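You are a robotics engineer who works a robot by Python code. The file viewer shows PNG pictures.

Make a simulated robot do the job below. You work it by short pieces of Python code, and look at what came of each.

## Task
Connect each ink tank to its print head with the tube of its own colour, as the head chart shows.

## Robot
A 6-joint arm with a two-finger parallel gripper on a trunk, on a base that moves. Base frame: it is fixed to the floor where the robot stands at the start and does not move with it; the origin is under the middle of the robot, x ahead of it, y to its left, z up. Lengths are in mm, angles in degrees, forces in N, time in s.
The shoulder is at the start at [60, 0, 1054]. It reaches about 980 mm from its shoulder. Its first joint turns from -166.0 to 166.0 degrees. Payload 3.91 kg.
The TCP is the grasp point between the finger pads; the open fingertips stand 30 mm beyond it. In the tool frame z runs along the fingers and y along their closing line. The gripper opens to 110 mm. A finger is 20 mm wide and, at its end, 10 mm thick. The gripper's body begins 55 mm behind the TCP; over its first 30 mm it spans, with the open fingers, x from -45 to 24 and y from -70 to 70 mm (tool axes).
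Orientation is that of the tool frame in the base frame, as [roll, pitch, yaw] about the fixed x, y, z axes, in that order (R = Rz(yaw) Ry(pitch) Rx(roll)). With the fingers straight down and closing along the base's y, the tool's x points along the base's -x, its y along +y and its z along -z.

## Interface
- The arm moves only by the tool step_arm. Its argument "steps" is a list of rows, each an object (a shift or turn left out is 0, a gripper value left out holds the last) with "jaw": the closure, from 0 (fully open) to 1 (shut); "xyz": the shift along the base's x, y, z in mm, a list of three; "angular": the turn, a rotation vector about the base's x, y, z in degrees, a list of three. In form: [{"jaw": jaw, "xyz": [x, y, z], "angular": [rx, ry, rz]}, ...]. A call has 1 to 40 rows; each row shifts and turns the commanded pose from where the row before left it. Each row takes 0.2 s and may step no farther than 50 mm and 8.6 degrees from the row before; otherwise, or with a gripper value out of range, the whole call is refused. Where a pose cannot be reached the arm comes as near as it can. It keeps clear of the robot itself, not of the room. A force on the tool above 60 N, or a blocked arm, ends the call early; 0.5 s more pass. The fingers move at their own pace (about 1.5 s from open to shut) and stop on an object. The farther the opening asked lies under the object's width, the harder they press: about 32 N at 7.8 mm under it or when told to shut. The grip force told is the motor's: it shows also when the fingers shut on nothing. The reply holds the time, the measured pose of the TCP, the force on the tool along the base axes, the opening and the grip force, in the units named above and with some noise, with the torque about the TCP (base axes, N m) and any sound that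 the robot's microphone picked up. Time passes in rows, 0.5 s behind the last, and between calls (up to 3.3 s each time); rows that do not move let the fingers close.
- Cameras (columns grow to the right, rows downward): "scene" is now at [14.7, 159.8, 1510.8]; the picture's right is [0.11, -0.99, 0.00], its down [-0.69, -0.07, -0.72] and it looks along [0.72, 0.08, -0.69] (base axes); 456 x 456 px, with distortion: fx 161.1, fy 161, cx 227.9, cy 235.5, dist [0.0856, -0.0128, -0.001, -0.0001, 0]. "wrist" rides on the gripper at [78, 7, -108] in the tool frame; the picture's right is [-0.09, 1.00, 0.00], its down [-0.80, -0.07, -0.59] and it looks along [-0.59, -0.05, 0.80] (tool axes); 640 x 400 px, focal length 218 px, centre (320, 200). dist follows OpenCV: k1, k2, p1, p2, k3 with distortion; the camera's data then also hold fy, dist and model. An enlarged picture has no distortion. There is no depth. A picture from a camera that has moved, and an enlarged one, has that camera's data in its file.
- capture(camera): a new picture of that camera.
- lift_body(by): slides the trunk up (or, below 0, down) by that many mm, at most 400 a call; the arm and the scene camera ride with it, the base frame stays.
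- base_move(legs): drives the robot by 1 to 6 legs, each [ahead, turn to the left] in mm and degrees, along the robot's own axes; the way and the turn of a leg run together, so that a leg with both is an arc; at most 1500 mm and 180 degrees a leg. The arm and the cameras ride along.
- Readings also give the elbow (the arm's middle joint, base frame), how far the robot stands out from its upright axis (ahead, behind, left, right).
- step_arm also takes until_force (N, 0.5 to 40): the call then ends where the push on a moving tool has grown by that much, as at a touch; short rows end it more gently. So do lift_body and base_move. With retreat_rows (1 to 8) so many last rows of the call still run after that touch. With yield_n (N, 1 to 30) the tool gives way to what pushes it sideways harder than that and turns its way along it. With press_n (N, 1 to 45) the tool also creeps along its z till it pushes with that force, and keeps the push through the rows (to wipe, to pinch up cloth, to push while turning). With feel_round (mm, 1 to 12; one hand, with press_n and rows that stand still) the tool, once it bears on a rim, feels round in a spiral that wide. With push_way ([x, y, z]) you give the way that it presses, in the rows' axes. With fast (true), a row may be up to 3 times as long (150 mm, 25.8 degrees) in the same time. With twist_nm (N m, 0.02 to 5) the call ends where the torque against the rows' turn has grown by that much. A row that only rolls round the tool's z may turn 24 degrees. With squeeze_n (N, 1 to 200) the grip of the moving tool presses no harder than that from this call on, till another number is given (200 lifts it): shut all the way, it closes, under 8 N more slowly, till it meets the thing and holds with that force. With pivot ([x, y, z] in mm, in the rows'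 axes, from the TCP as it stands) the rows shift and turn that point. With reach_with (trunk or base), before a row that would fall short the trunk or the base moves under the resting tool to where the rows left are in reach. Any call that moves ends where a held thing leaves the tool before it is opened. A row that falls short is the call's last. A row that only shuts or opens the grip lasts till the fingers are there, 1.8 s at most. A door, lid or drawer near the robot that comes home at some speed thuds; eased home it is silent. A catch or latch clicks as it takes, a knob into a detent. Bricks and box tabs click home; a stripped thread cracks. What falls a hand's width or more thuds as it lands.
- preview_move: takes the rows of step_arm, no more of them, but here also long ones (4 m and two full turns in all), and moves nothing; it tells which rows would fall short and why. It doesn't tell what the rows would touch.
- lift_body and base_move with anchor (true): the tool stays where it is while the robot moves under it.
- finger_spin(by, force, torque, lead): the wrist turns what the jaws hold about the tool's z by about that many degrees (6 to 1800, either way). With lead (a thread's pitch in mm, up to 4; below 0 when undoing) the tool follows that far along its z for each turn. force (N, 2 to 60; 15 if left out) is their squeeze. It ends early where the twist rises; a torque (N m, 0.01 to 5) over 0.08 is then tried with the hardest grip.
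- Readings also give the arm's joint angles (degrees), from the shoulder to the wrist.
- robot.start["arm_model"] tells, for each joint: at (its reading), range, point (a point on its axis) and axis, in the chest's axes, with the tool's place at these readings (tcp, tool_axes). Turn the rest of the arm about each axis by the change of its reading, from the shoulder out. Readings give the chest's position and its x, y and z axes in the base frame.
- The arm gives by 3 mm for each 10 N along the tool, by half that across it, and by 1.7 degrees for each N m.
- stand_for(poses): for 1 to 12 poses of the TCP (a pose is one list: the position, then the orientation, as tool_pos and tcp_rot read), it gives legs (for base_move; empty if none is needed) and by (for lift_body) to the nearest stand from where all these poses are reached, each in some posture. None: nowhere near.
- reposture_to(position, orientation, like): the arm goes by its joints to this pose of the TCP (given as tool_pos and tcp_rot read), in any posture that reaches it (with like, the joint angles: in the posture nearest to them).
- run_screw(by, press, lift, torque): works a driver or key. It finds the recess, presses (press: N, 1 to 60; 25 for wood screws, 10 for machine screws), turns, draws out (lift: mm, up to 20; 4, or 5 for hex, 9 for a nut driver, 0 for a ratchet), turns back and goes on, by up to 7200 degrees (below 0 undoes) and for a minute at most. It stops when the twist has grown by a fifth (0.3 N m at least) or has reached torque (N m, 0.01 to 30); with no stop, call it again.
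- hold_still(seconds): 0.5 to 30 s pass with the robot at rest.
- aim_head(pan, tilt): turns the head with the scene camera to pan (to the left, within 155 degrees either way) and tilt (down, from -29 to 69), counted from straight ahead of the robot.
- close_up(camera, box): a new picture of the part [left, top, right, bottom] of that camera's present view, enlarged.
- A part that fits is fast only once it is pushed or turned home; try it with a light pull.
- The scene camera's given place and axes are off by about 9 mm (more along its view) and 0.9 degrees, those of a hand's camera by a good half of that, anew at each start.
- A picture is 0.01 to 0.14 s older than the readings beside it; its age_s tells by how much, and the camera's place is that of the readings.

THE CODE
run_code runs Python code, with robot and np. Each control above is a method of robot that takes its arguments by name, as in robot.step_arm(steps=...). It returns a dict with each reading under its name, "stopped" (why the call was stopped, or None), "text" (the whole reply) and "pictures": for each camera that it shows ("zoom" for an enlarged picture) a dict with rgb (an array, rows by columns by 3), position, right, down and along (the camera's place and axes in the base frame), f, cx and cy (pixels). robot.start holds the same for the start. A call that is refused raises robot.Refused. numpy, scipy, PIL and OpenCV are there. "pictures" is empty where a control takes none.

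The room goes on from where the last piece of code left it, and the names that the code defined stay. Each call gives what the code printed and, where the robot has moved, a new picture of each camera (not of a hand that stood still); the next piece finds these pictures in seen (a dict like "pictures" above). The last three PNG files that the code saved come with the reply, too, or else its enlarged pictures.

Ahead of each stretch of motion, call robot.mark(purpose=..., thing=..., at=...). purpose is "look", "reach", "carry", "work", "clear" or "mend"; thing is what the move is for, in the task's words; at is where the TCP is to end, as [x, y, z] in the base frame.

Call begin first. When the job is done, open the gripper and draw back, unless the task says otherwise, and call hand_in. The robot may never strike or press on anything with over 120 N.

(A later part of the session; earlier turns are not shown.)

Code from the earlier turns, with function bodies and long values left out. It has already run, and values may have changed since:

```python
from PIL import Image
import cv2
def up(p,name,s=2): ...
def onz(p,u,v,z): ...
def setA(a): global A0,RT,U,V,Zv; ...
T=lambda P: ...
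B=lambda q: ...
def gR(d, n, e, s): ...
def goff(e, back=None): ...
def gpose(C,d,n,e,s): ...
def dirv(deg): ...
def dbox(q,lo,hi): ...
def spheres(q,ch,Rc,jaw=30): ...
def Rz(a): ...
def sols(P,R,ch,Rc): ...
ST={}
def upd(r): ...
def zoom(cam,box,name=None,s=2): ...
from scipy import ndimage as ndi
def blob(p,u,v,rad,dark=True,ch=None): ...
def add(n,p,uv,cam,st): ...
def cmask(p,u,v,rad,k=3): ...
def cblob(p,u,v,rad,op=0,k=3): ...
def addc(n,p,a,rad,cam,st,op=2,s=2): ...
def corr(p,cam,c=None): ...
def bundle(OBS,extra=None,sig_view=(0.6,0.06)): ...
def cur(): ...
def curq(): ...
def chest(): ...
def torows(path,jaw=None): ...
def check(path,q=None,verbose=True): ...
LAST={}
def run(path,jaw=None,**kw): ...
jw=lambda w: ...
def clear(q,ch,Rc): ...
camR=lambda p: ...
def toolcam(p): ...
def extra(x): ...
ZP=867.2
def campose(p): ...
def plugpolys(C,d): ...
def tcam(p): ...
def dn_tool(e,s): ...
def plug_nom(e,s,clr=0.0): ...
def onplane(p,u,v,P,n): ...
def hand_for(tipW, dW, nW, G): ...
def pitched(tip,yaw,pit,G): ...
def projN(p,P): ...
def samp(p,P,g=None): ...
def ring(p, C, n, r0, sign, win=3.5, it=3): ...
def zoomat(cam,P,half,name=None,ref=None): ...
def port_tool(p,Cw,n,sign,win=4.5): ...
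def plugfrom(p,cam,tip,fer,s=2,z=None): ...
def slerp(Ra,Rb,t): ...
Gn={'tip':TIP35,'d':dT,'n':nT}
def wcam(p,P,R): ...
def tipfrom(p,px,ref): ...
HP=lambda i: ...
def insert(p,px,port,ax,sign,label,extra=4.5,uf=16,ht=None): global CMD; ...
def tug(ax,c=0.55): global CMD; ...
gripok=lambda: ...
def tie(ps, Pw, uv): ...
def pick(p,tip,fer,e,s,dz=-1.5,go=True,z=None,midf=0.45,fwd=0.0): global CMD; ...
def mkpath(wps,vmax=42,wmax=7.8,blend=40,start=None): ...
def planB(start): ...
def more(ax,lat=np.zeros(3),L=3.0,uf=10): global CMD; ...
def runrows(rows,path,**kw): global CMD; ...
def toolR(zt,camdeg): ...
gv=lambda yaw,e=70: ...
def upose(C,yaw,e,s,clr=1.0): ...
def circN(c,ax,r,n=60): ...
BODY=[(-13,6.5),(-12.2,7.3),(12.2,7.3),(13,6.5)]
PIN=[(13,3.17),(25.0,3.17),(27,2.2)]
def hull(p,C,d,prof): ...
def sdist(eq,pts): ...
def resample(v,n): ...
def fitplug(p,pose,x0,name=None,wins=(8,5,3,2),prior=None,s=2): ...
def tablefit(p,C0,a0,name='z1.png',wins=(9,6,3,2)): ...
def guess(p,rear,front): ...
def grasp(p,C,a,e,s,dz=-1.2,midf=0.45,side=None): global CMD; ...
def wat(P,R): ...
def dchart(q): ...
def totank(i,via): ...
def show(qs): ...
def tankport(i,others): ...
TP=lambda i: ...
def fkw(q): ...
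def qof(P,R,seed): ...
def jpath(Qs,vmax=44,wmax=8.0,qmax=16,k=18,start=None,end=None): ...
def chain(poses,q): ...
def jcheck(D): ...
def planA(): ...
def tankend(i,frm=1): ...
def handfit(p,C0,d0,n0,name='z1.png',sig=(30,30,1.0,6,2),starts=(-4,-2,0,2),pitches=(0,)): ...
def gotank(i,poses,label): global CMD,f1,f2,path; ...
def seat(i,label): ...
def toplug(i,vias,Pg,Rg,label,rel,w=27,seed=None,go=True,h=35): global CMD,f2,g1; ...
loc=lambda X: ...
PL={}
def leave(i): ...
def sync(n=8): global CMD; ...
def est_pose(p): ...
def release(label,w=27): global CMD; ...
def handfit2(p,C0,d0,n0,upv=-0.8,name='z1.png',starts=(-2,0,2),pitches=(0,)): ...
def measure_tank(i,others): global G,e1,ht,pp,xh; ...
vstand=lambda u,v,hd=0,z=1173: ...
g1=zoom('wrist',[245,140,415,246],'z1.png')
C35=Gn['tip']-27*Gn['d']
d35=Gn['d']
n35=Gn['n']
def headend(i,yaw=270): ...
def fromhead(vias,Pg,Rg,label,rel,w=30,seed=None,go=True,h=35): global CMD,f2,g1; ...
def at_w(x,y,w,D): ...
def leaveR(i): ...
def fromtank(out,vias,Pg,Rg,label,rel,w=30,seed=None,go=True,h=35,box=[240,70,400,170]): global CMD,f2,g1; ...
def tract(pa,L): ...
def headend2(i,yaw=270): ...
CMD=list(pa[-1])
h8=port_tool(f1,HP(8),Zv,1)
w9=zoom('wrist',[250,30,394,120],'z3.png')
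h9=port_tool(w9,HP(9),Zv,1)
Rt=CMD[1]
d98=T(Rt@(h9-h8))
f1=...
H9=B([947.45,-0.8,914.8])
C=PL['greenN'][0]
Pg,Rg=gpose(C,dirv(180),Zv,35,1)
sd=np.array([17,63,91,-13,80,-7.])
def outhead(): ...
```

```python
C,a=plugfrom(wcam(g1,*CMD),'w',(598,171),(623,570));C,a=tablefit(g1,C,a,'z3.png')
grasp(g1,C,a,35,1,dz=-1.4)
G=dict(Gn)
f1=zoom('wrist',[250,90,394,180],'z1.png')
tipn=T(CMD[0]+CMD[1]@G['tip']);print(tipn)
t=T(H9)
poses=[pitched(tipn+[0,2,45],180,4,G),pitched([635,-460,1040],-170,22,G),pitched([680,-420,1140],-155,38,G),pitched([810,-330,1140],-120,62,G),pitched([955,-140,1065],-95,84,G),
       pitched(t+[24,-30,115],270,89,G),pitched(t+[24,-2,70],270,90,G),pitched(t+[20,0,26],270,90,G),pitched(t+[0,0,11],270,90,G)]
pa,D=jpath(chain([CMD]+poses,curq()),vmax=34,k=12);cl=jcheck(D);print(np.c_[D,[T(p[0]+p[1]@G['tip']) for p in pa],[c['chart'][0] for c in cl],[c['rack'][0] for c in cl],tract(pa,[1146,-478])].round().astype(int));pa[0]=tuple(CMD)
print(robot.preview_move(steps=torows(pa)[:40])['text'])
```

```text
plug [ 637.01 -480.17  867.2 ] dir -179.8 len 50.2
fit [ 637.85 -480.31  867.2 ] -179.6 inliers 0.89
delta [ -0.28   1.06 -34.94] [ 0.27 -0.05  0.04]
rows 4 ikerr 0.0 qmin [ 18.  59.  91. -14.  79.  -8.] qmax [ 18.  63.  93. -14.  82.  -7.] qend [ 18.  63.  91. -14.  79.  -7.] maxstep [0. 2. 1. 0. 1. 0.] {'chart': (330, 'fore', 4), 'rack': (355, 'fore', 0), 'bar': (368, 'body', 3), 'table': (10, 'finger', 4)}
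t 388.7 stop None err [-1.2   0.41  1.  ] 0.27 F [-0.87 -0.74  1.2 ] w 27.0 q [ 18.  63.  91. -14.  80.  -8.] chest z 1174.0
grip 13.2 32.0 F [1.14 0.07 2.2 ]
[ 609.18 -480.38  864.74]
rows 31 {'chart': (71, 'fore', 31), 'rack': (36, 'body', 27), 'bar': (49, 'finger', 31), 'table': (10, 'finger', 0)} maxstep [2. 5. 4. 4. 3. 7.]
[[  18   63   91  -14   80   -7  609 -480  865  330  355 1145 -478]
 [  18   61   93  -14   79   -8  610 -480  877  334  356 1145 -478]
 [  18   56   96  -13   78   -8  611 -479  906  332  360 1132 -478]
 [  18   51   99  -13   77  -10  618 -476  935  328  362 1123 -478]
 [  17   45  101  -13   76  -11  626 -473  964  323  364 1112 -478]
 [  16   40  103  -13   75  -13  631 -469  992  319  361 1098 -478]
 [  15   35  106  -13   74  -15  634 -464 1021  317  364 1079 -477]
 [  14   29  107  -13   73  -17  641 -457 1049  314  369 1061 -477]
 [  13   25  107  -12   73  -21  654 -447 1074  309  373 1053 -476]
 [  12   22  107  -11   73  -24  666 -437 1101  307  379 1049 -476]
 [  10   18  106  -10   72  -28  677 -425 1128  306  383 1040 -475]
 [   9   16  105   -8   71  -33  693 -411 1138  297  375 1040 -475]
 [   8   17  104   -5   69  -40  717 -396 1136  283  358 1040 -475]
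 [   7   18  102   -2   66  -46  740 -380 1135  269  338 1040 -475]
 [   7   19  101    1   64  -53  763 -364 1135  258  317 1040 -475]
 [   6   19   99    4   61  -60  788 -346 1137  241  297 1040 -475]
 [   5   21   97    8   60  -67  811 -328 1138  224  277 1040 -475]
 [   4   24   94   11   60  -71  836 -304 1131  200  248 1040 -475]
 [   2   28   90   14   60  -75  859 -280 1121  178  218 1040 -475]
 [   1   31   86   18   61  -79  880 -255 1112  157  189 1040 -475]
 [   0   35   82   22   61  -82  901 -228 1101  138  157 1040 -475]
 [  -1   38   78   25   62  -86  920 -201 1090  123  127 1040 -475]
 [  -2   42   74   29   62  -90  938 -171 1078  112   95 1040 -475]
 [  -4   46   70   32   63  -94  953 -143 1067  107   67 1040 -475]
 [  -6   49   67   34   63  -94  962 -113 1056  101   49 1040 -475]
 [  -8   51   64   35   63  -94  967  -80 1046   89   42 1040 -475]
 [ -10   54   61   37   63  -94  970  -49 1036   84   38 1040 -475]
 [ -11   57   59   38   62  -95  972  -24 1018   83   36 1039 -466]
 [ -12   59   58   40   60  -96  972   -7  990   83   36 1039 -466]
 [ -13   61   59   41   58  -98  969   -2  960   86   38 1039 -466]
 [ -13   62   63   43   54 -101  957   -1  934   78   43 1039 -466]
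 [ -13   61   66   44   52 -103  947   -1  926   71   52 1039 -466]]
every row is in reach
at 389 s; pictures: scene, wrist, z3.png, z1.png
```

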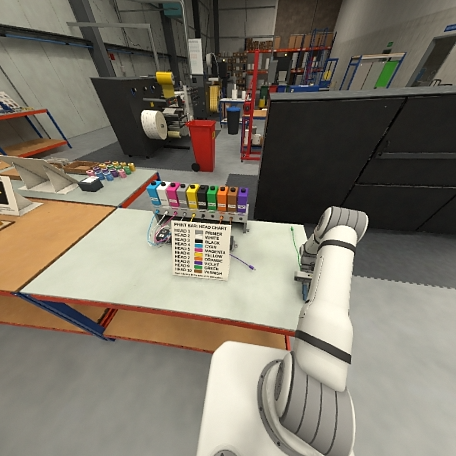

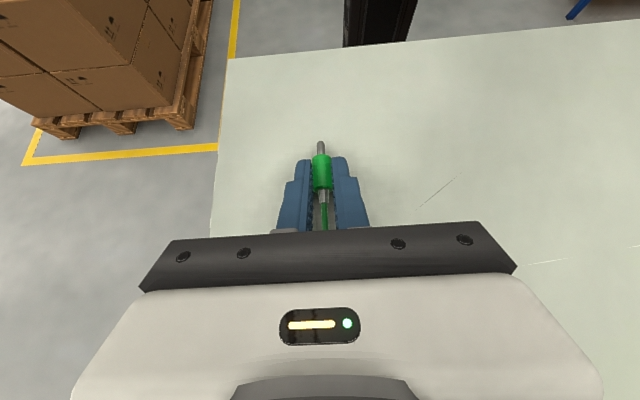

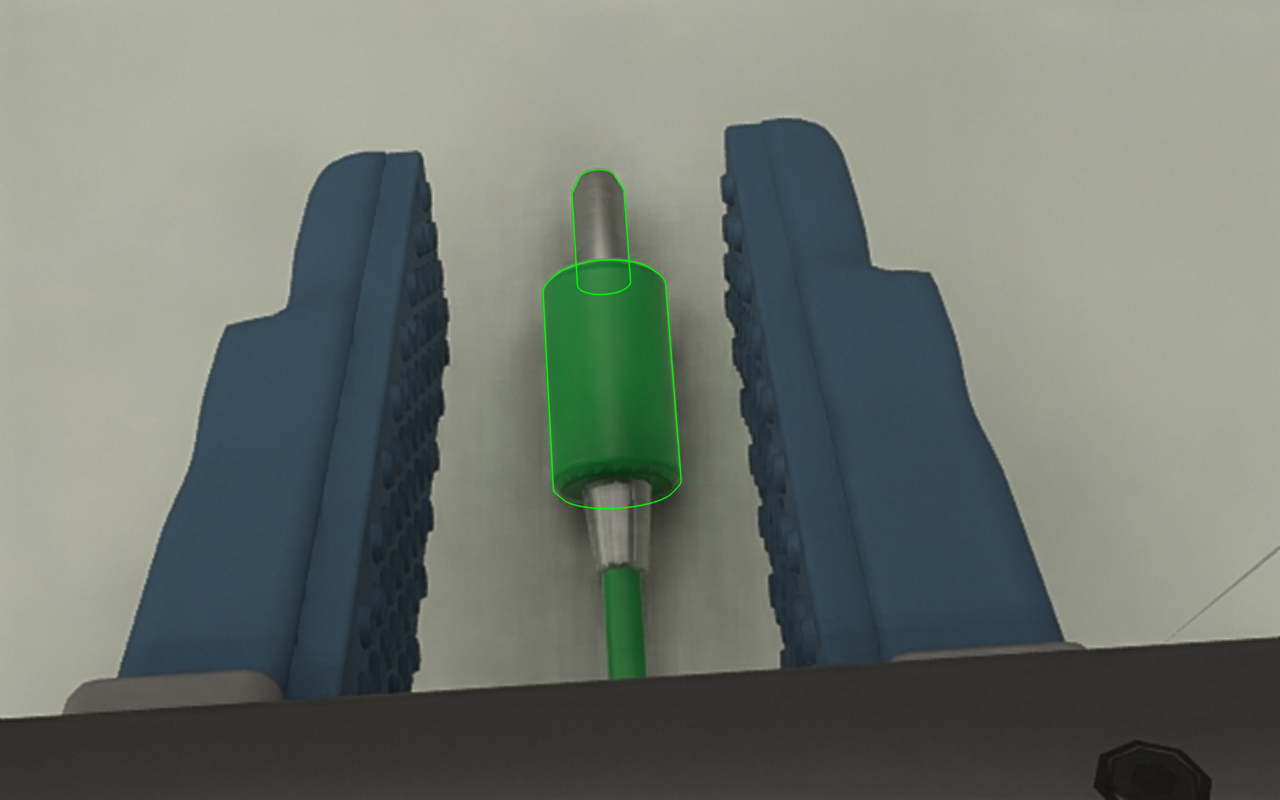

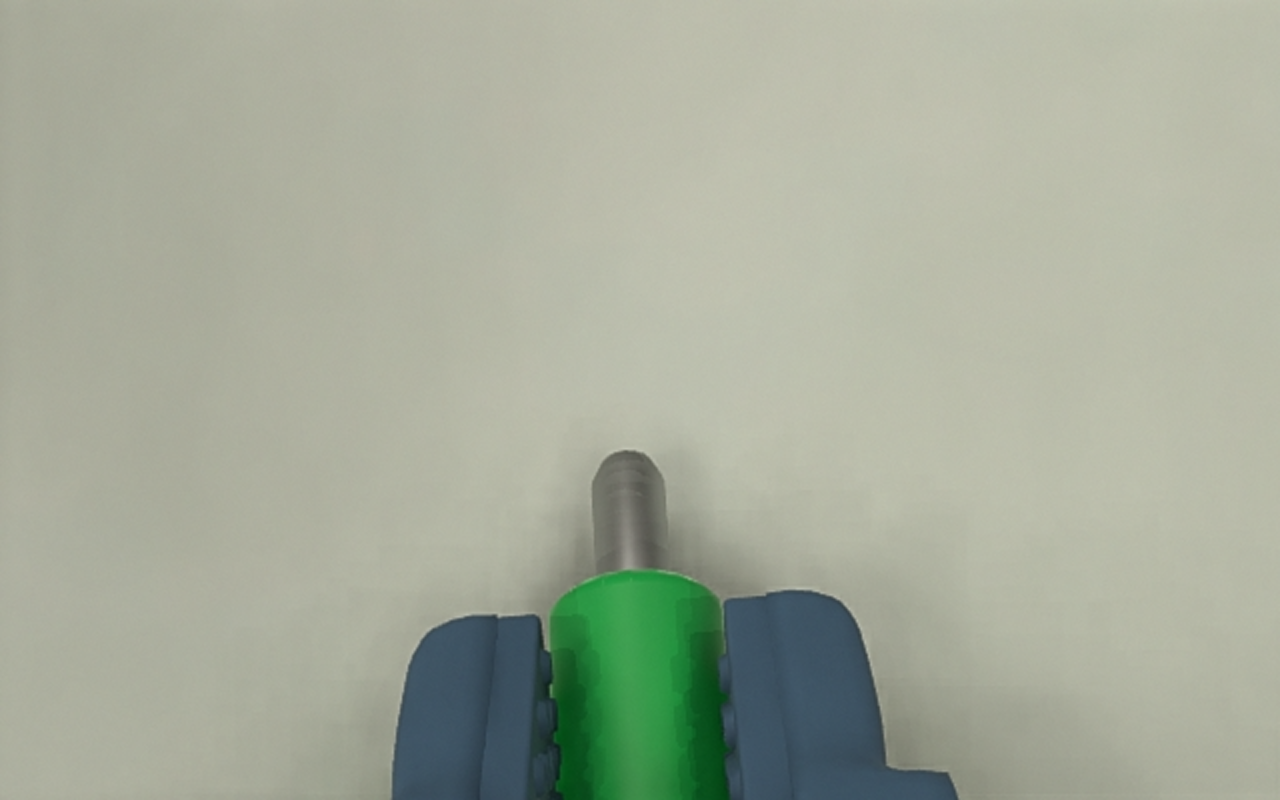

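```python
poses=[pitched(tipn+[0,2,45],180,4,G),pitched([635,-460,1040],-170,22,G),pitched([685,-415,1160],-155,38,G),pitched([810,-325,1185],-122,60,G),pitched([945,-160,1115],-97,82,G),
       pitched(t+[24,-30,120],270,89,G),pitched(t+[24,-2,70],270,90,G),pitched(t+[24,0,48],270,90,G)]
pa,D=jpath(chain([CMD]+poses,curq()),vmax=34,k=12);cl=jcheck(D);pa[0]=tuple(CMD)
assert min(c['chart'][0] for c in cl)>40 and min(c['rack'][0] for c in cl)>25 and 'every row' in robot.preview_move(steps=torows(pa))['text']
robot.mark(purpose='carry',thing='green tube plug to head 9',at=pitched(t+[0,0,11],270,90,G)[0].tolist());r=run(pa);CMD=list(pa[-1]);print(gripok());sync()
f1=zoom('wrist',[270,50,462,170],'z1.png');f2=zoom('scene',[180,195,320,335],'z2.png')
```

```text
rows 30 {'chart': (83, 'body', 27), 'rack': (36, 'body', 28), 'bar': (86, 'finger', 30), 'table': (10, 'finger', 0)} maxstep [2. 6. 4. 4. 2. 7.]
t 395.9 stop None err [-0.46  2.11  0.27] 0.2 F [0.18 0.37 0.3 ] w 13.1 q [-13.  62.  58.  41.  58. -97.] chest z 1173.9
True
sync [-1.26  1.55  2.67] sd [0.2 0.3 0.9] 0.3
at 396 s; pictures: scene, wrist, z1.png, z2.png
```

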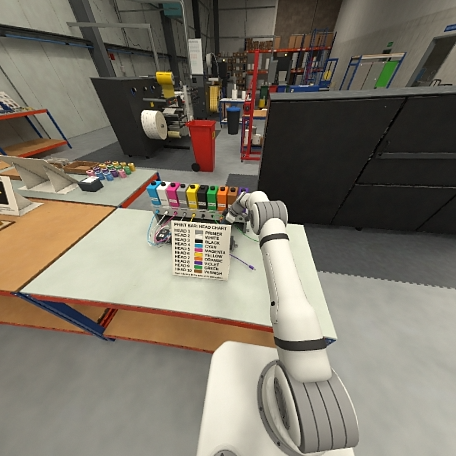

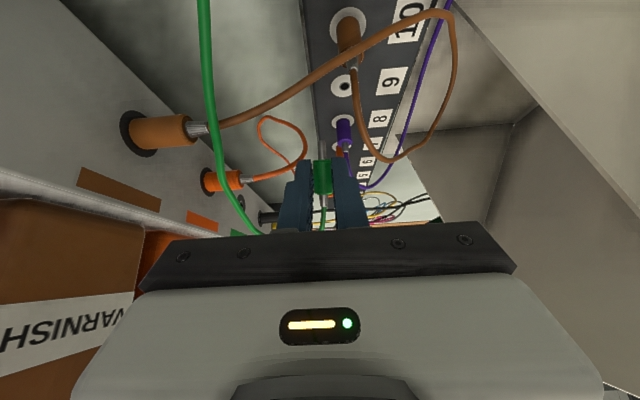

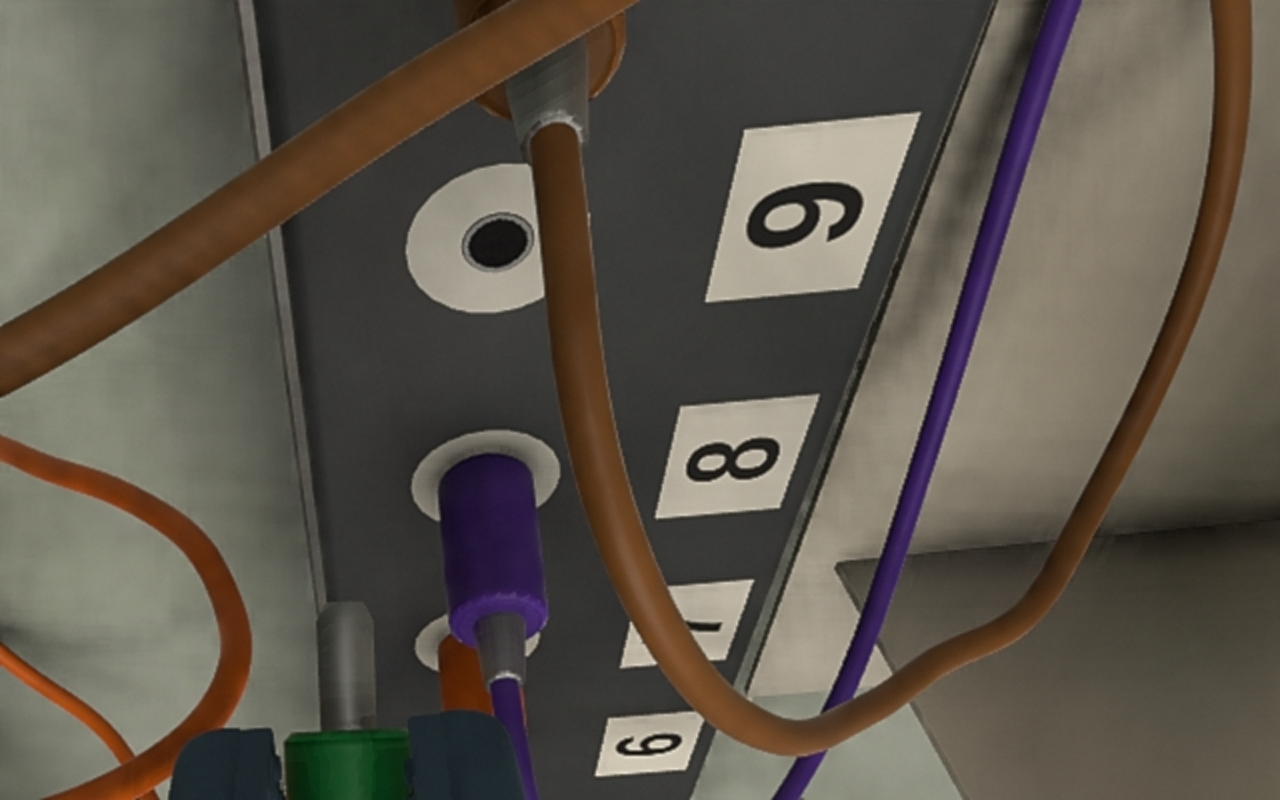

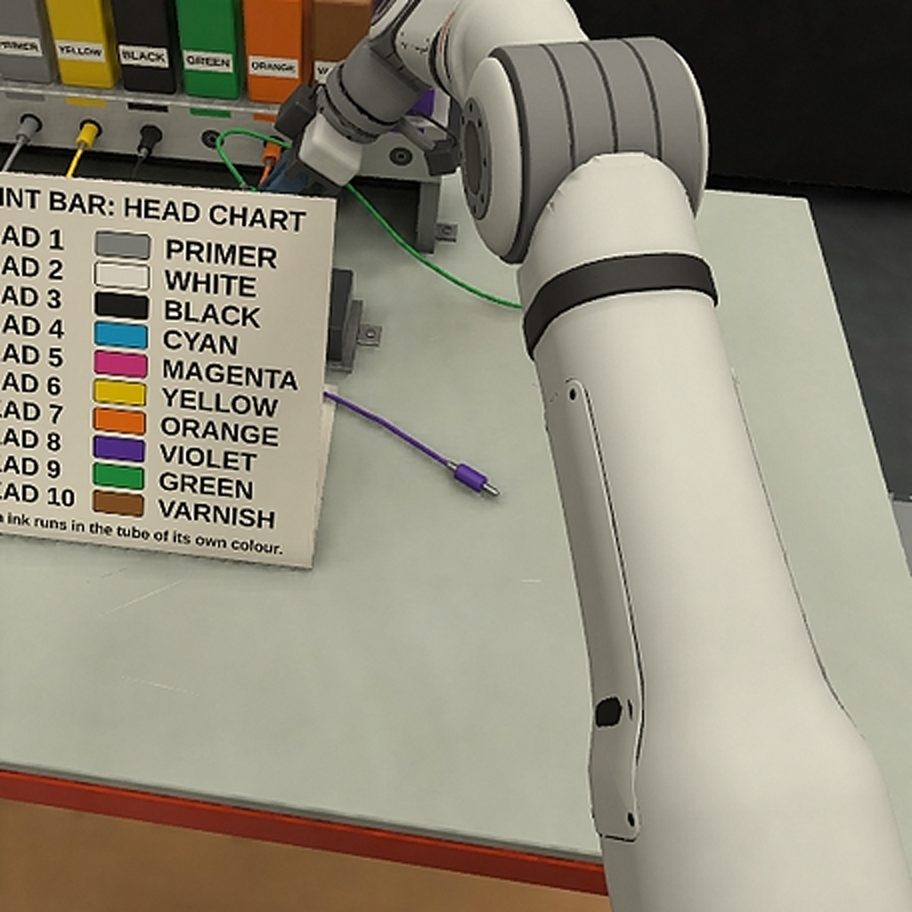

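```python
h9=port_tool(f1,H9,Zv,1)
ft=zoom('wrist',[250,90,394,180],'z3.png');G['tip']=tipfrom(ft,(628,451),Gn)
Rt=CMD[1];dl=Rt@(h9-G['tip']);print(T(dl),T(Rt@G['d']),G['tip']);H9m=CMD[0]+Rt@h9;print(T(H9m))
Rf=pitched(T(H9),270,90,G)[1];Pe=H9m+[0,0,10]-Rf@G['tip']
path=mkpath([(Pe+U*20+[0,0,14],Rf),(Pe+U*8+[0,0,3],Rf),(Pe,Rf)],vmax=10,blend=5,start=tuple(CMD));check(path)
assert np.linalg.norm(H9m-H9)<3
robot.mark(purpose='carry',thing='green tube plug to head 9',at=Pe.tolist());r=run(path);CMD=[Pe,Rf];print(gripok())
f1=zoom('wrist',[250,90,394,180],'z1.png')
```

```text
ring r 11.6 share 0.67 rms 0.04 world [946.85  -1.68 916.06]
[-22.86  -2.55 -49.68] [-0.  0. -1.] [12.49  0.36 52.65]
[946.91  -1.67 915.79]
rows 7 ikerr 0.0 qmin [ -13.   61.   58.   41.   52. -103.] qmax [-13.  63.  66.  44.  58. -97.] qend [ -13.   61.   66.   44.   52. -103.] maxstep [0. 1. 2. 1. 1. 1.] {'chart': (71, 'fore', 7), 'rack': (34, 'body', 3), 'bar': (49, 'finger', 7), 'table': (100, 'finger', 7)}
t 398.6 stop None err [ 0.99  1.17 -1.79] 0.2 F [ 0.08 -0.12  0.9 ] w 13.1 q [ -13.   61.   66.   44.   53. -103.] chest z 1173.9
True
at 399 s; pictures: scene, wrist, z3.png, z1.png
```

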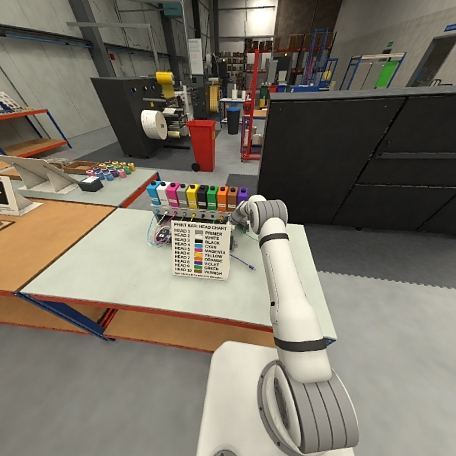

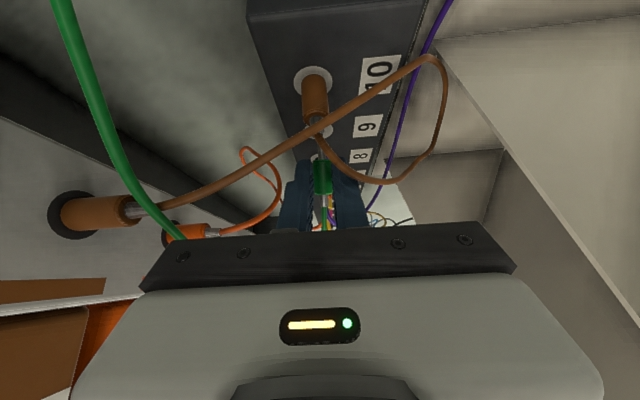

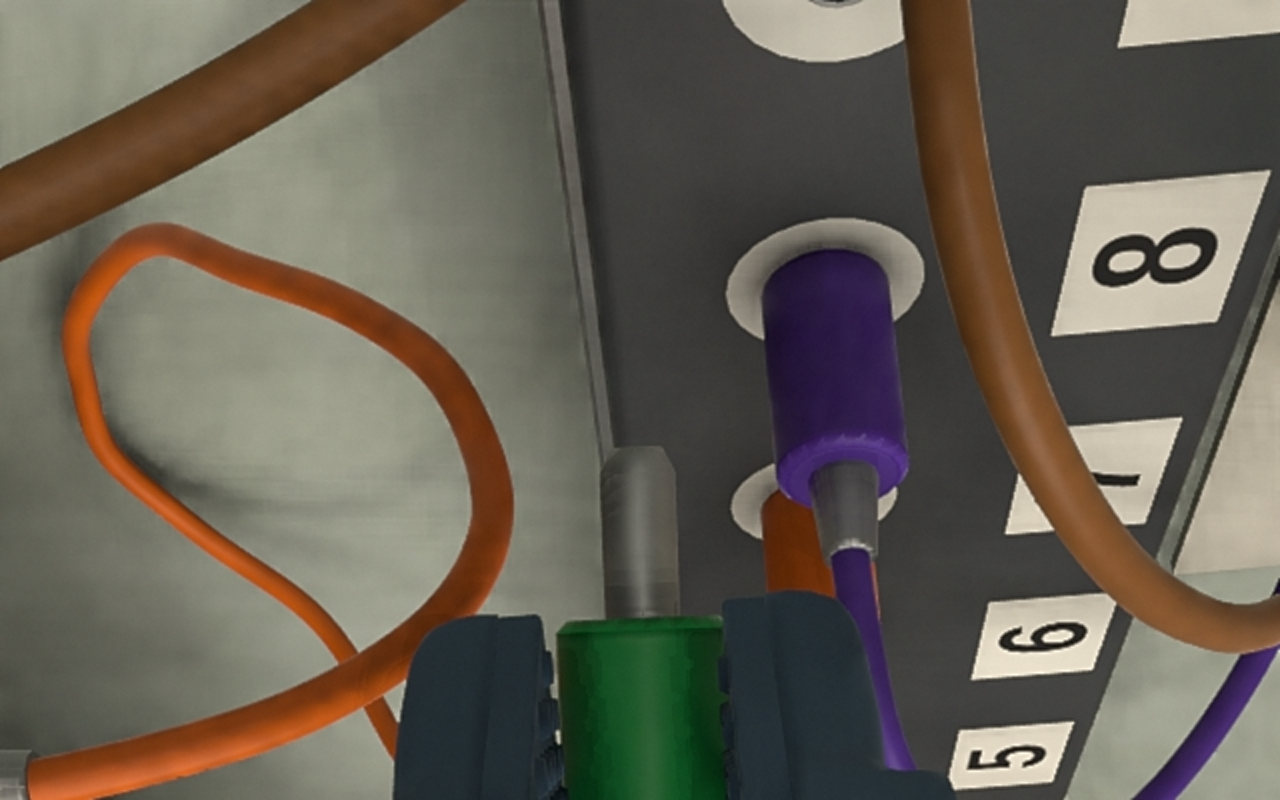

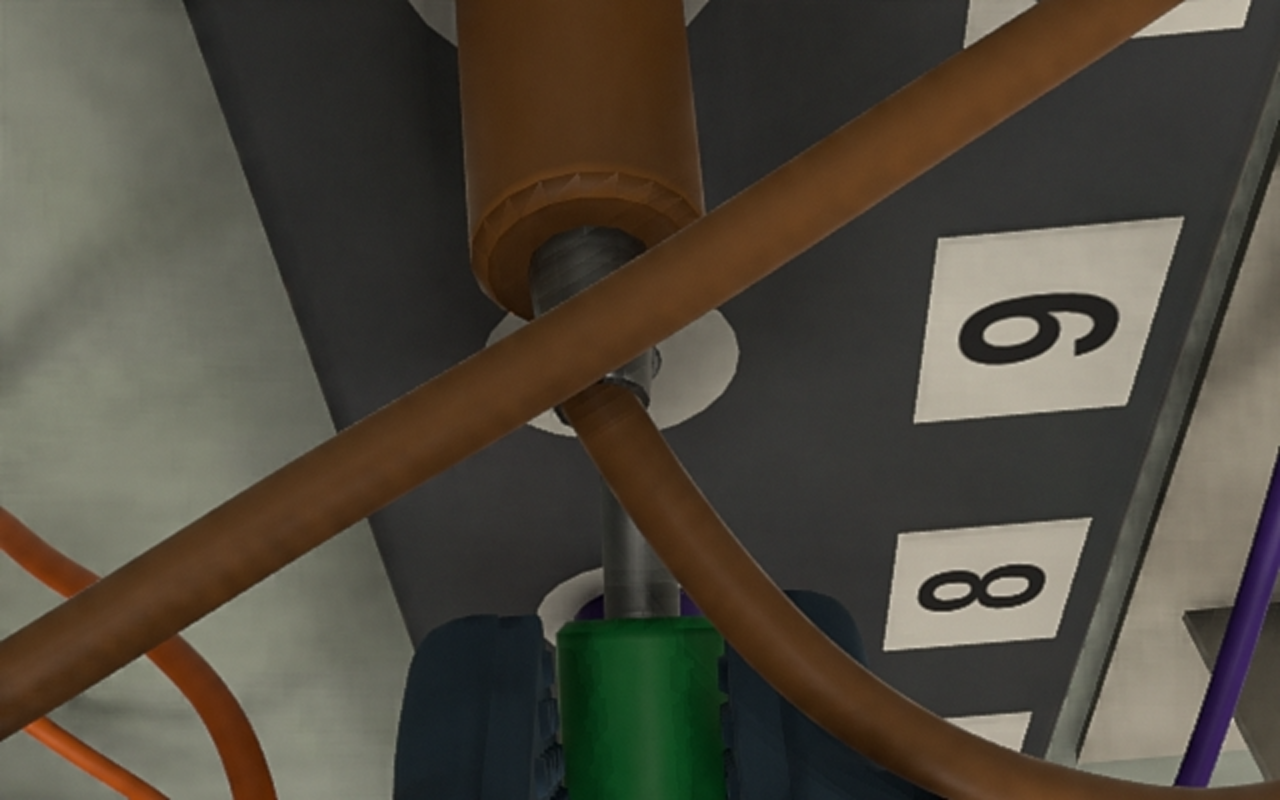

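```python
e1=zoom('wrist',[242,125,402,225],'z2.png')
res=[]
for pit in (15,25,35):
    dd=d35*np.cos(np.radians(pit))+n35*np.sin(np.radians(pit));nn=n35*np.cos(np.radians(pit))-d35*np.sin(np.radians(pit))
    for pic,nm in ((ft,'ft'),(e1,'e1')):
        Ch,dh,x=handfit(pic,C35-d35*3+n35*0,dd,nn,name=f'q{pit}{nm}.png',sig=(30,30,1.0,30,3),starts=(-4,0,4))
        print(pit,nm,'pitch',round(np.degrees(np.arctan2(dh@n35,dh@d35)),1),'C',((Ch-C35)@d35).round(1),((Ch-C35)@n35).round(1),'tip',(Ch+27*dh).round(1))
Image.open('q25ft.png').save('z1.png');Image.open('q25e1.png').save('z3.png');up(e1,'z2.png')
```

```text
in hand: along,up,side,pitch,yaw [ 2.17 -8.84  0.55 13.85 -3.82] inliers 0.83 score 21.6
15 ft pitch 28.8 C 1.4 -8.0 tip [15.4  1.3 48. ]
in hand: along,up,side,pitch,yaw [  2.11 -13.65   0.47  -2.12  -0.88] inliers 0.71 score 19.6
15 e1 pitch 12.9 C 2.6 -12.6 tip [ 8.1  0.1 57.9]
in hand: along,up,side,pitch,yaw [ 0.64 -9.44  0.55  3.86 -3.69] inliers 0.84 score 21.6
25 ft pitch 28.9 C 1.6 -8.3 tip [15.3  1.3 48.4]
in hand: along,up,side,pitch,yaw [  0.32 -10.93   0.29   7.5   -2.38] inliers 0.71 score 18.5
25 e1 pitch 32.5 C 1.9 -9.8 tip [15.   1.  47.9]
in hand: along,up,side,pitch,yaw [-1.02 -9.65  0.54 -6.14 -3.7 ] inliers 0.79 score 21.6
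35 ft pitch 28.9 C 1.7 -8.5 tip [15.2  1.3 48.6]
in hand: along,up,side,pitch,yaw [ -1.99 -12.74   0.48  -0.1   -1.19] inliers 0.69 score 18.6
35 e1 pitch 34.9 C 2.7 -11.6 tip [14.4  0.2 48.6]
at 399 s; pictures: z1.png, z3.png, z2.png
```

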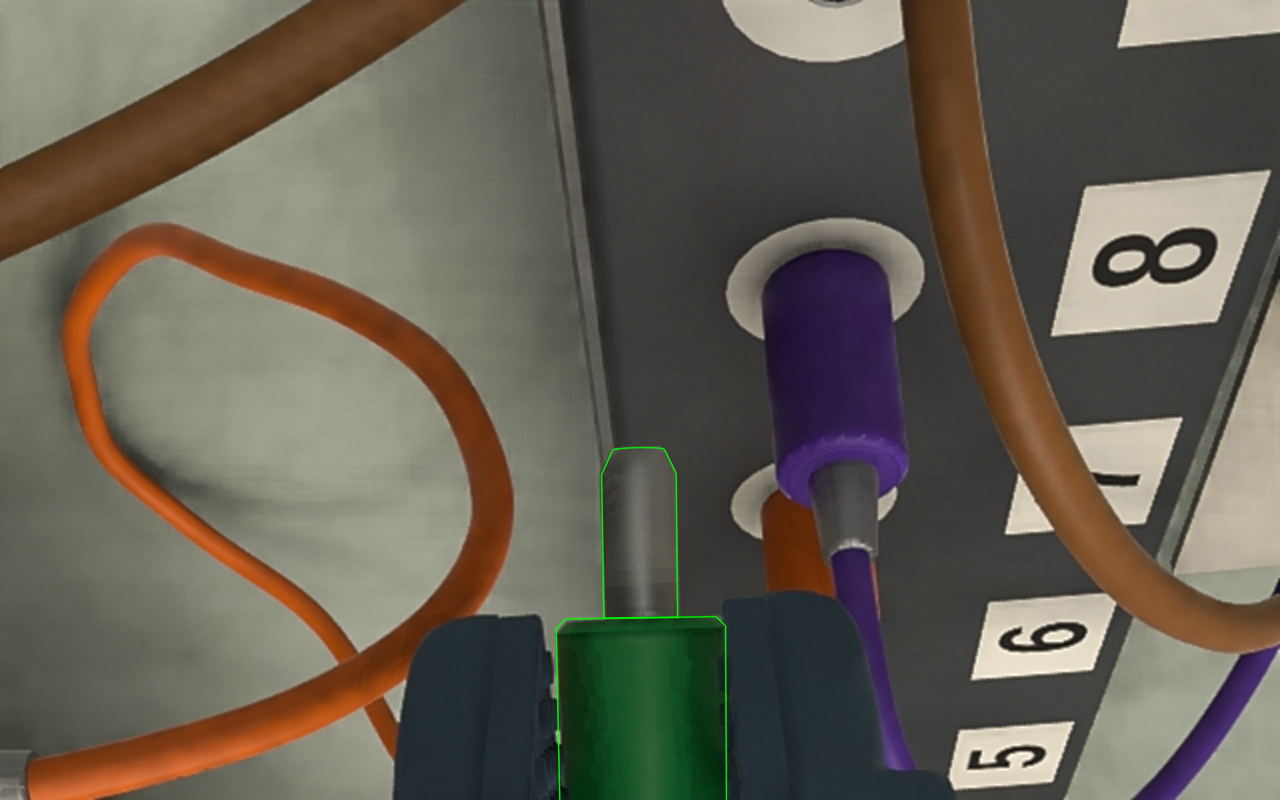

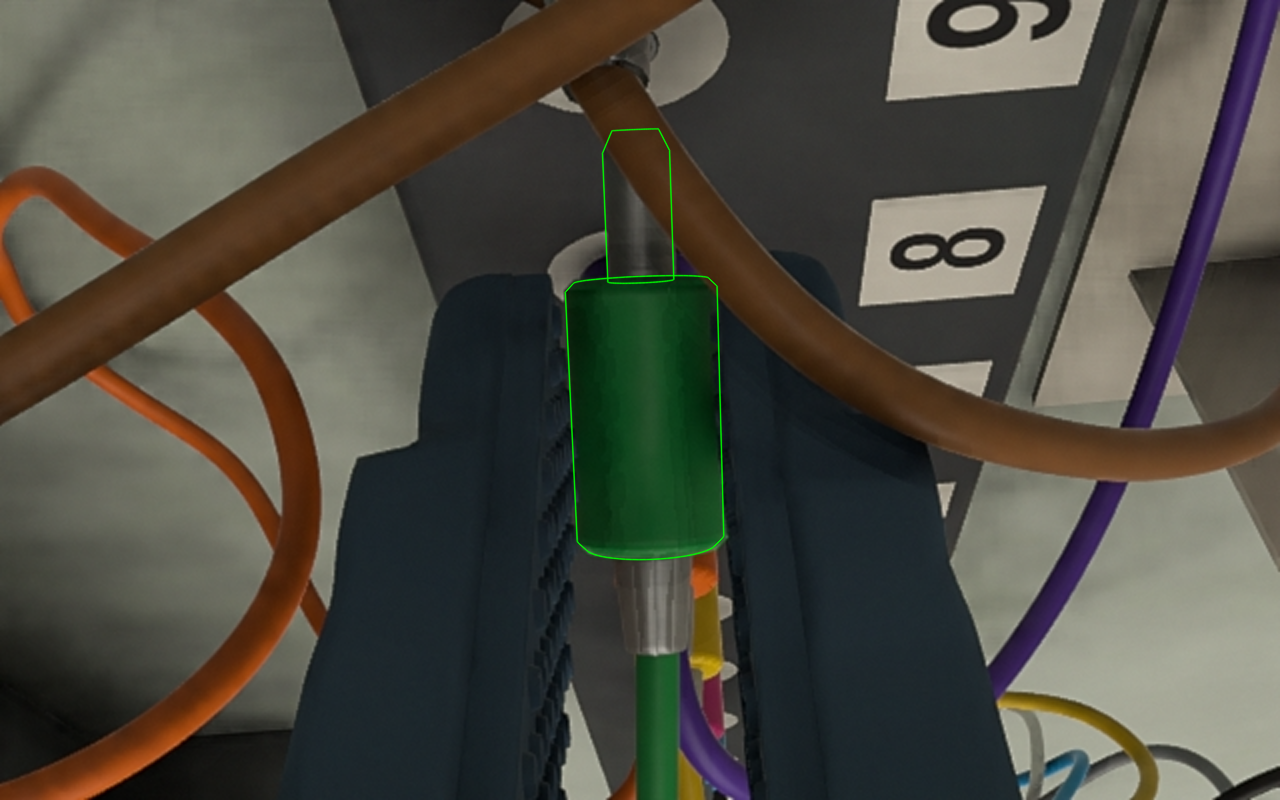

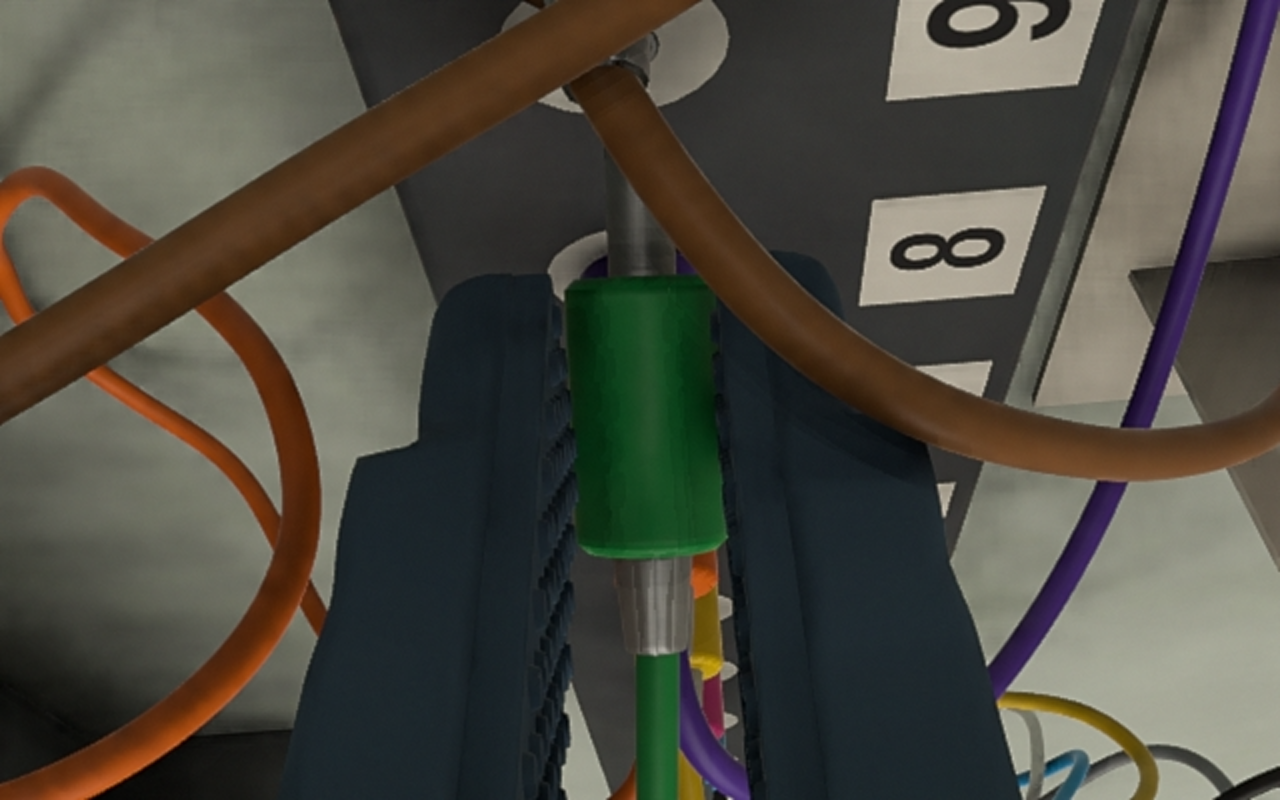

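```python
print(BODY,PIN)
e2=zoom('wrist',[270,135,377,202]);pc=tcam(e2);print(pc['position'],pc['along'],pc['down'])
im=cv2.resize(e2['rgb'],None,fx=2,fy=2,interpolation=cv2.INTER_CUBIC);im=np.clip(255*(im/255.)**0.6,0,255).astype(np.uint8).copy()
for y in (-6.9,6.9):
    pts=np.array([[10,y,10],[10,y,30],[-10,y,30],[-10,y,10]],float);uv=projN(pc,pts)*2
    cv2.polylines(im,[np.round(uv).astype(np.int32)],False,(255,0,0),1,cv2.LINE_AA)
Image.fromarray(im).save('z1.png')
e3=zoom('wrist',[270,165,377,232]);im=cv2.resize(e3['rgb'],None,fx=2,fy=2,interpolation=cv2.INTER_CUBIC);Image.fromarray(np.clip(255*(im/255.)**0.6,0,255).astype(np.uint8)).save('z2.png')
f2=zoom('scene',[200,195,270,265],'z3.png')
print(ST['gripper_width'],ST['gripper_force'])
```

```text
[(-13, 6.5), (-12.2, 7.3), (12.2, 7.3), (13, 6.5)] [(13, 3.17), (25.0, 3.17), (27, 2.2)]
[  77.14    4.96 -110.1 ] [-0.59 -0.05  0.8 ] [-0.8  -0.07 -0.6 ]
13.1 31.8
at 399 s; pictures: z1.png, z2.png, z3.png
```

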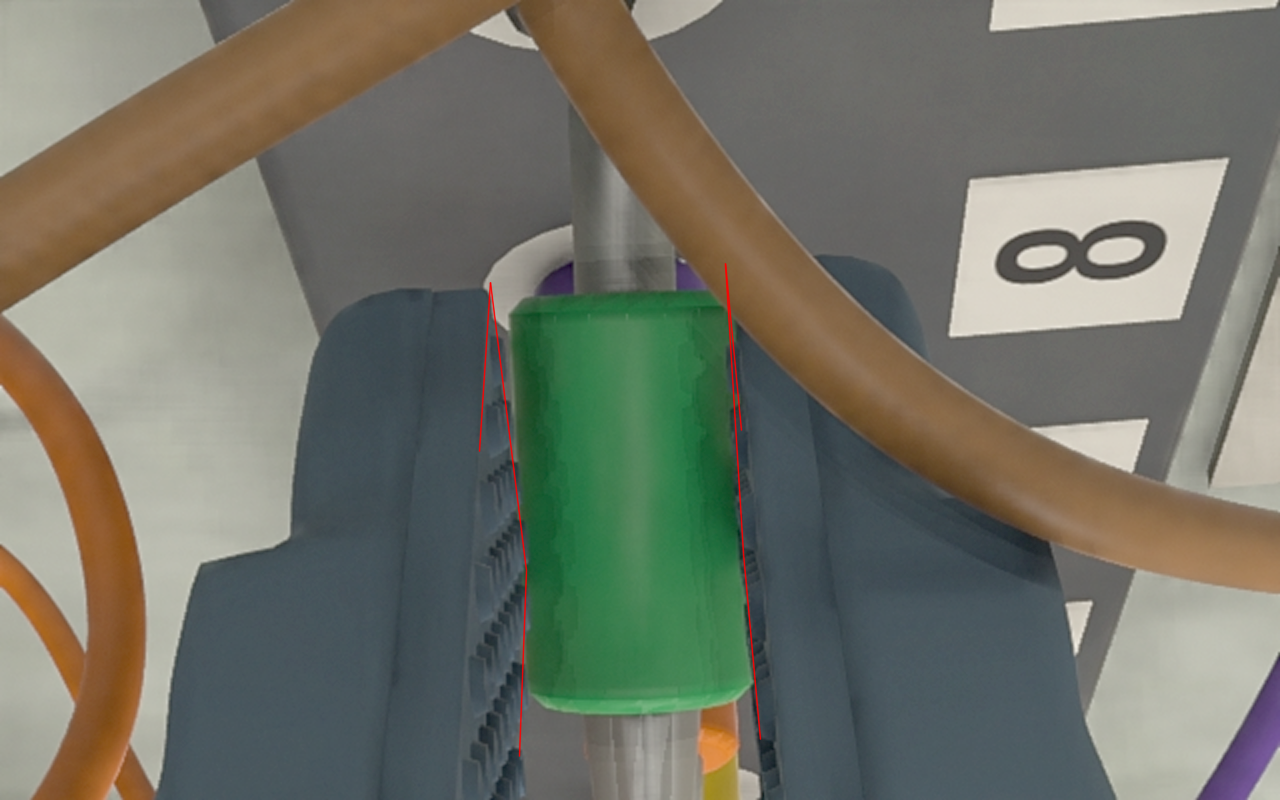

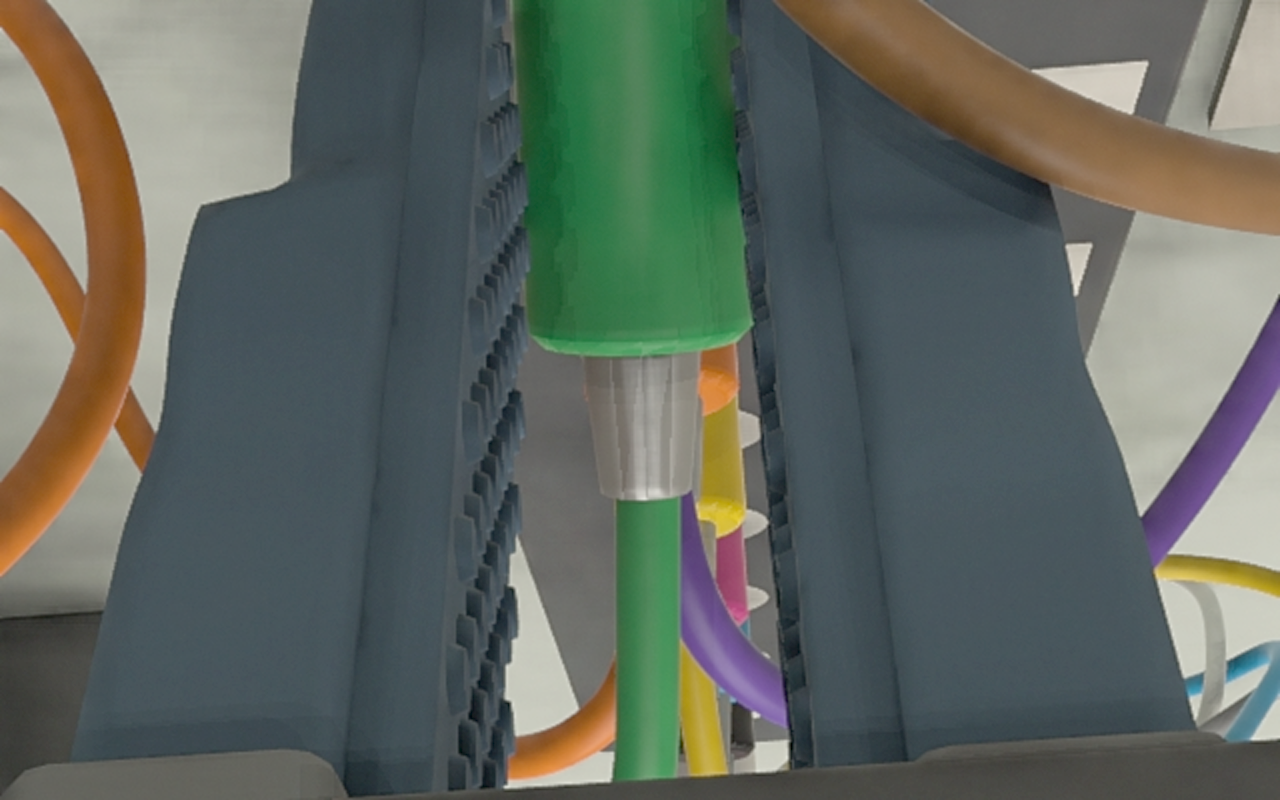

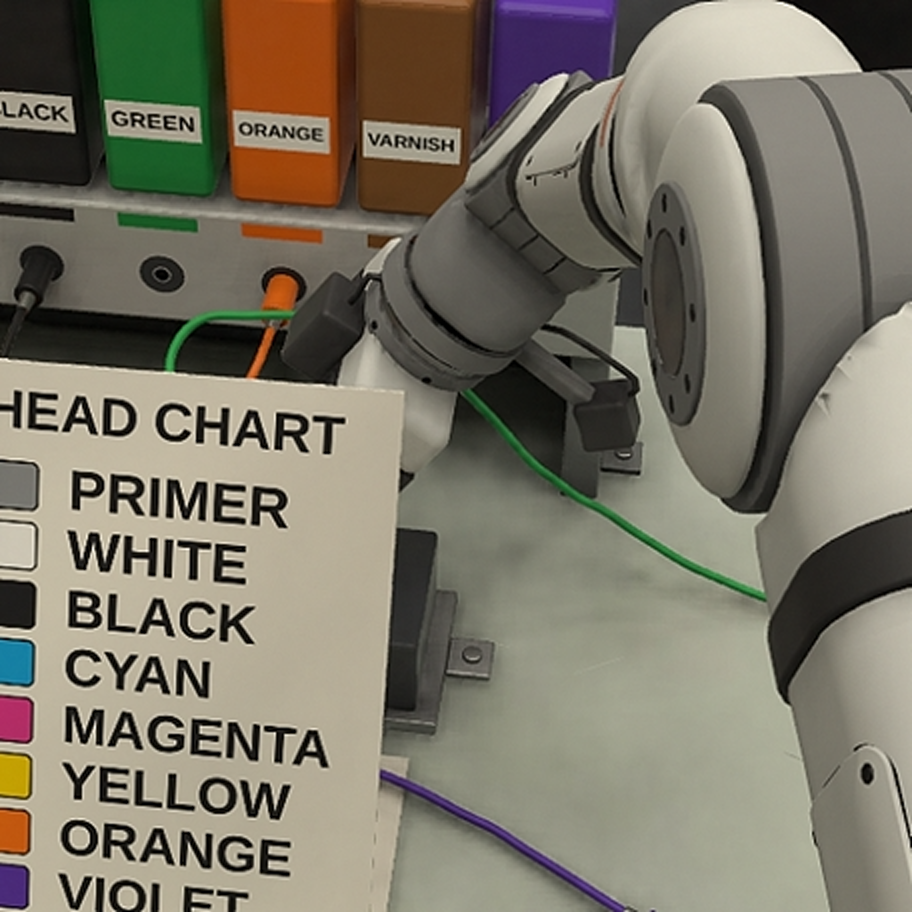

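```python
from scipy.optimize import least_squares
def prof_edges(p,P0,P1,n=1200):
    # luminance/colour gradient peaks along an image line
    lab=cv2.GaussianBlur(cv2.cvtColor(p['rgb'],cv2.COLOR_RGB2LAB).astype(np.float32),(0,0),0.6)
    ts=np.linspace(0,1,n);uv=np.array(P0)[None]/2*(1-ts[:,None])+np.array(P1)[None]/2*ts[:,None]
    I=np.stack([ndi.map_coordinates(lab[...,c],[uv[:,1]-.5,uv[:,0]-.5],order=3,mode='nearest') for c in range(3)],-1)
    g=np.linalg.norm(ndi.gaussian_filter1d(I,4,axis=0,order=1),axis=1);pk=[i for i in range(1,n-1) if g[i]>g[i-1] and g[i]>=g[i+1] and g[i]>0.25*g.max()]
    return [(uv[i]*2).round(1).tolist() for i in pk]
print('g1 axis',prof_edges(g1,(597,150),(625,600)))
for y in (225,350,430,530,620):print('g1',y,[e[0] for e in prof_edges(g1,(520,y+5),(700,y-5))])
print('ft axis',prof_edges(ft,(637,430),(643,660)))
for y in (500,560,660):print('ft',y,[e[0] for e in prof_edges(ft,(545,y+3),(735,y-3))])
print('e2 axis',prof_edges(e2,(620,260),(645,760)))
print('e3 axis',prof_edges(e3,(641,320),(650,540)))
for y in (380,480,540):print('e3',y,[e[0] for e in prof_edges(e3,(565,y+3),(715,y-3))])
print(g1['f'],ft['f'],e2['f'])
pg=corr(g1,'w');print(T(pg['position']),[(B([637.3-s_,-480.2,ZP])-pg['position'])@pg['along'] for s_ in (27,20,13,0,-13,-23)])
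pt=tcam(ft);print(pt['right'],pt['down'],pt['along'],pt['cx'],pt['cy'])
```

```text
g1 axis [[598.2, 169.1], [603.8, 259.6], [616.9, 470.5], [617.7, 482.5], [622.7, 562.8], [623.0, 568.1]]
g1 225 [573.9, 594.2, 603.3, 626.0]
g1 350 [545.5, 669.1, 672.1, 684.7]
g1 430 [548.1, 550.3, 675.1, 678.1, 690.5]
g1 530 [588.3, 597.6, 612.2, 628.1, 633.6, 650.0]
g1 620 [606.0, 610.7, 626.1, 631.5, 642.1, 647.9, 655.0]
ft axis [[637.4, 446.3], [641.9, 618.0]]
ft 500 [600.5, 676.1, 733.3]
ft 560 [602.7, 678.1]
ft 660 [552.6, 557.5]
e2 axis [[621.5, 290.4], [642.0, 700.4], [642.7, 713.7], [643.1, 722.5]]
e3 axis [[641.9, 342.0], [642.5, 356.0], [647.9, 488.1], [648.4, 500.2]]
e3 380 [609.7, 612.9, 623.4, 630.6, 637.8, 641.7, 648.2, 667.8, 671.8, 675.7, 698.4]
e3 480 [598.4, 618.3, 622.2, 626.3, 630.4, 634.8, 645.6, 649.6, 660.0, 669.7, 672.8, 692.2, 701.1]
e3 540 [616.4, 680.8, 701.5, 714.1]
819.8 967.8 1300.0
[ 705.97 -475.43 1045.9 ] [np.float64(199.81309442737637), np.float64(197.58987006982858), np.float64(195.36664571228084), np.float64(191.237800476835), np.float64(187.10895524138917), np.float64(183.93292044489232)]
[-0.09  1.   -0.  ] [-0.8  -0.07 -0.6 ] [-0.59 -0.05  0.8 ] 311.1 488.9
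at 399 s; pictures: none, as the robot has not moved
```

```python
sync()
h9=port_tool(f1,H9,Zv,1,win=3)
Ch,dh,x=handfit(ft,C35-d35*3,d35*np.cos(np.radians(29))+n35*np.sin(np.radians(29)),n35*np.cos(np.radians(29))-d35*np.sin(np.radians(29)),name=None,sig=(30,30,1.0,30,3),starts=(0,))
pt=tcam(ft);tp=Ch+27*dh;dep=(tp-pt['position'])@pt['along'];tp2=pt['position']+(tp-pt['position'])*160.4/dep;print(tp,dep,tp2,dh)
Rt=CMD[1];print('hole',T(CMD[0]+Rt@h9),'tip',T(CMD[0]+Rt@tp2),'axis',T(Rt@dh))
Kt=tp2-dh*30.5;print('K',Kt,T(CMD[0]+Rt@Kt))
pcw=corr(wcam(f1,*CMD),'w')
# label corners as a second check of the bar's place
print([T(onz(pcw,x_/2,y_/2,914.4)).round(1) for x_,y_ in [(938,238),(1184,217),(1128,405),(914,423)]])
```

```text
sync [-1.1   0.37 -1.35] sd [0.7 0.4 0.2] 0.34
ring r 11.43 share 0.44 rms 0.04 world [946.47  -0.92 914.13]
in hand: along,up,side,pitch,yaw [-0.02 -9.26  0.55 -0.15 -3.7 ] inliers 0.83 score 21.6
[15.33  1.32 48.18] 163.94436142438886 [16.67  1.4  44.75] [0.9  0.06 0.44]
hole [946.74  -0.83 914.07] tip [944.59  -9.1  928.56] axis [-0.06 -0.48 -0.88]
K [-10.65  -0.57  31.34] [946.57   5.51 955.26]
[array([918.8, -14.3, 914.4]), array([898.8, -14.1, 914.4]), array([898.6,  11.9, 914.4]), array([918.7,  11.8, 914.4])]
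at 399 s; pictures: none, as the robot has not moved
```

```python
Hh=B([946.65,-0.85,914.2]);ax=Rt@dh;tipw=CMD[0]+Rt@tp2
t1=Hh-ax*5;t2=Hh+ax*2.0
robot.mark(purpose='mend',thing='green tube plug, tipped in the fingers, into head 9',at=(CMD[0]+t2-tipw).tolist())
d1=t1-tipw
rows=[{'xyz':(d1*[0.6,0.6,0.3]).tolist()},{'xyz':(d1*[0.4,0.4,0.4]).tolist()},{'xyz':(d1*[0,0,0.3]).tolist()}]+[{'xyz':((t2-t1)/4).tolist()}]*4
r=upd(robot.step_arm(steps=rows,until_force=4));print(r['stopped'],T(ST['force']),ST['ft_torque'],ST['gripper_width'])
if not r['stopped']:CMD[0]=CMD[0]+t2-tipw
f1=zoom('wrist',[270,115,377,182],'z1.png');e1=zoom('wrist',[242,125,402,225],'z2.png')
im=cv2.resize(f1['rgb'],None,fx=2,fy=2,interpolation=cv2.INTER_CUBIC);Image.fromarray(np.clip(255*(im/255.)**0.7,0,255).astype(np.uint8)).save('z1.png')
```

```text
stopped in row 7: the force on the tool changed by as much as was asked; the commanded pose now lies on the row's line, as far along as the tool got [ 0.29 -0.57  1.7 ] [-0.04, -0.01, 0.0] 13.1
at 401 s; pictures: scene, wrist, z2.png, z1.png
```

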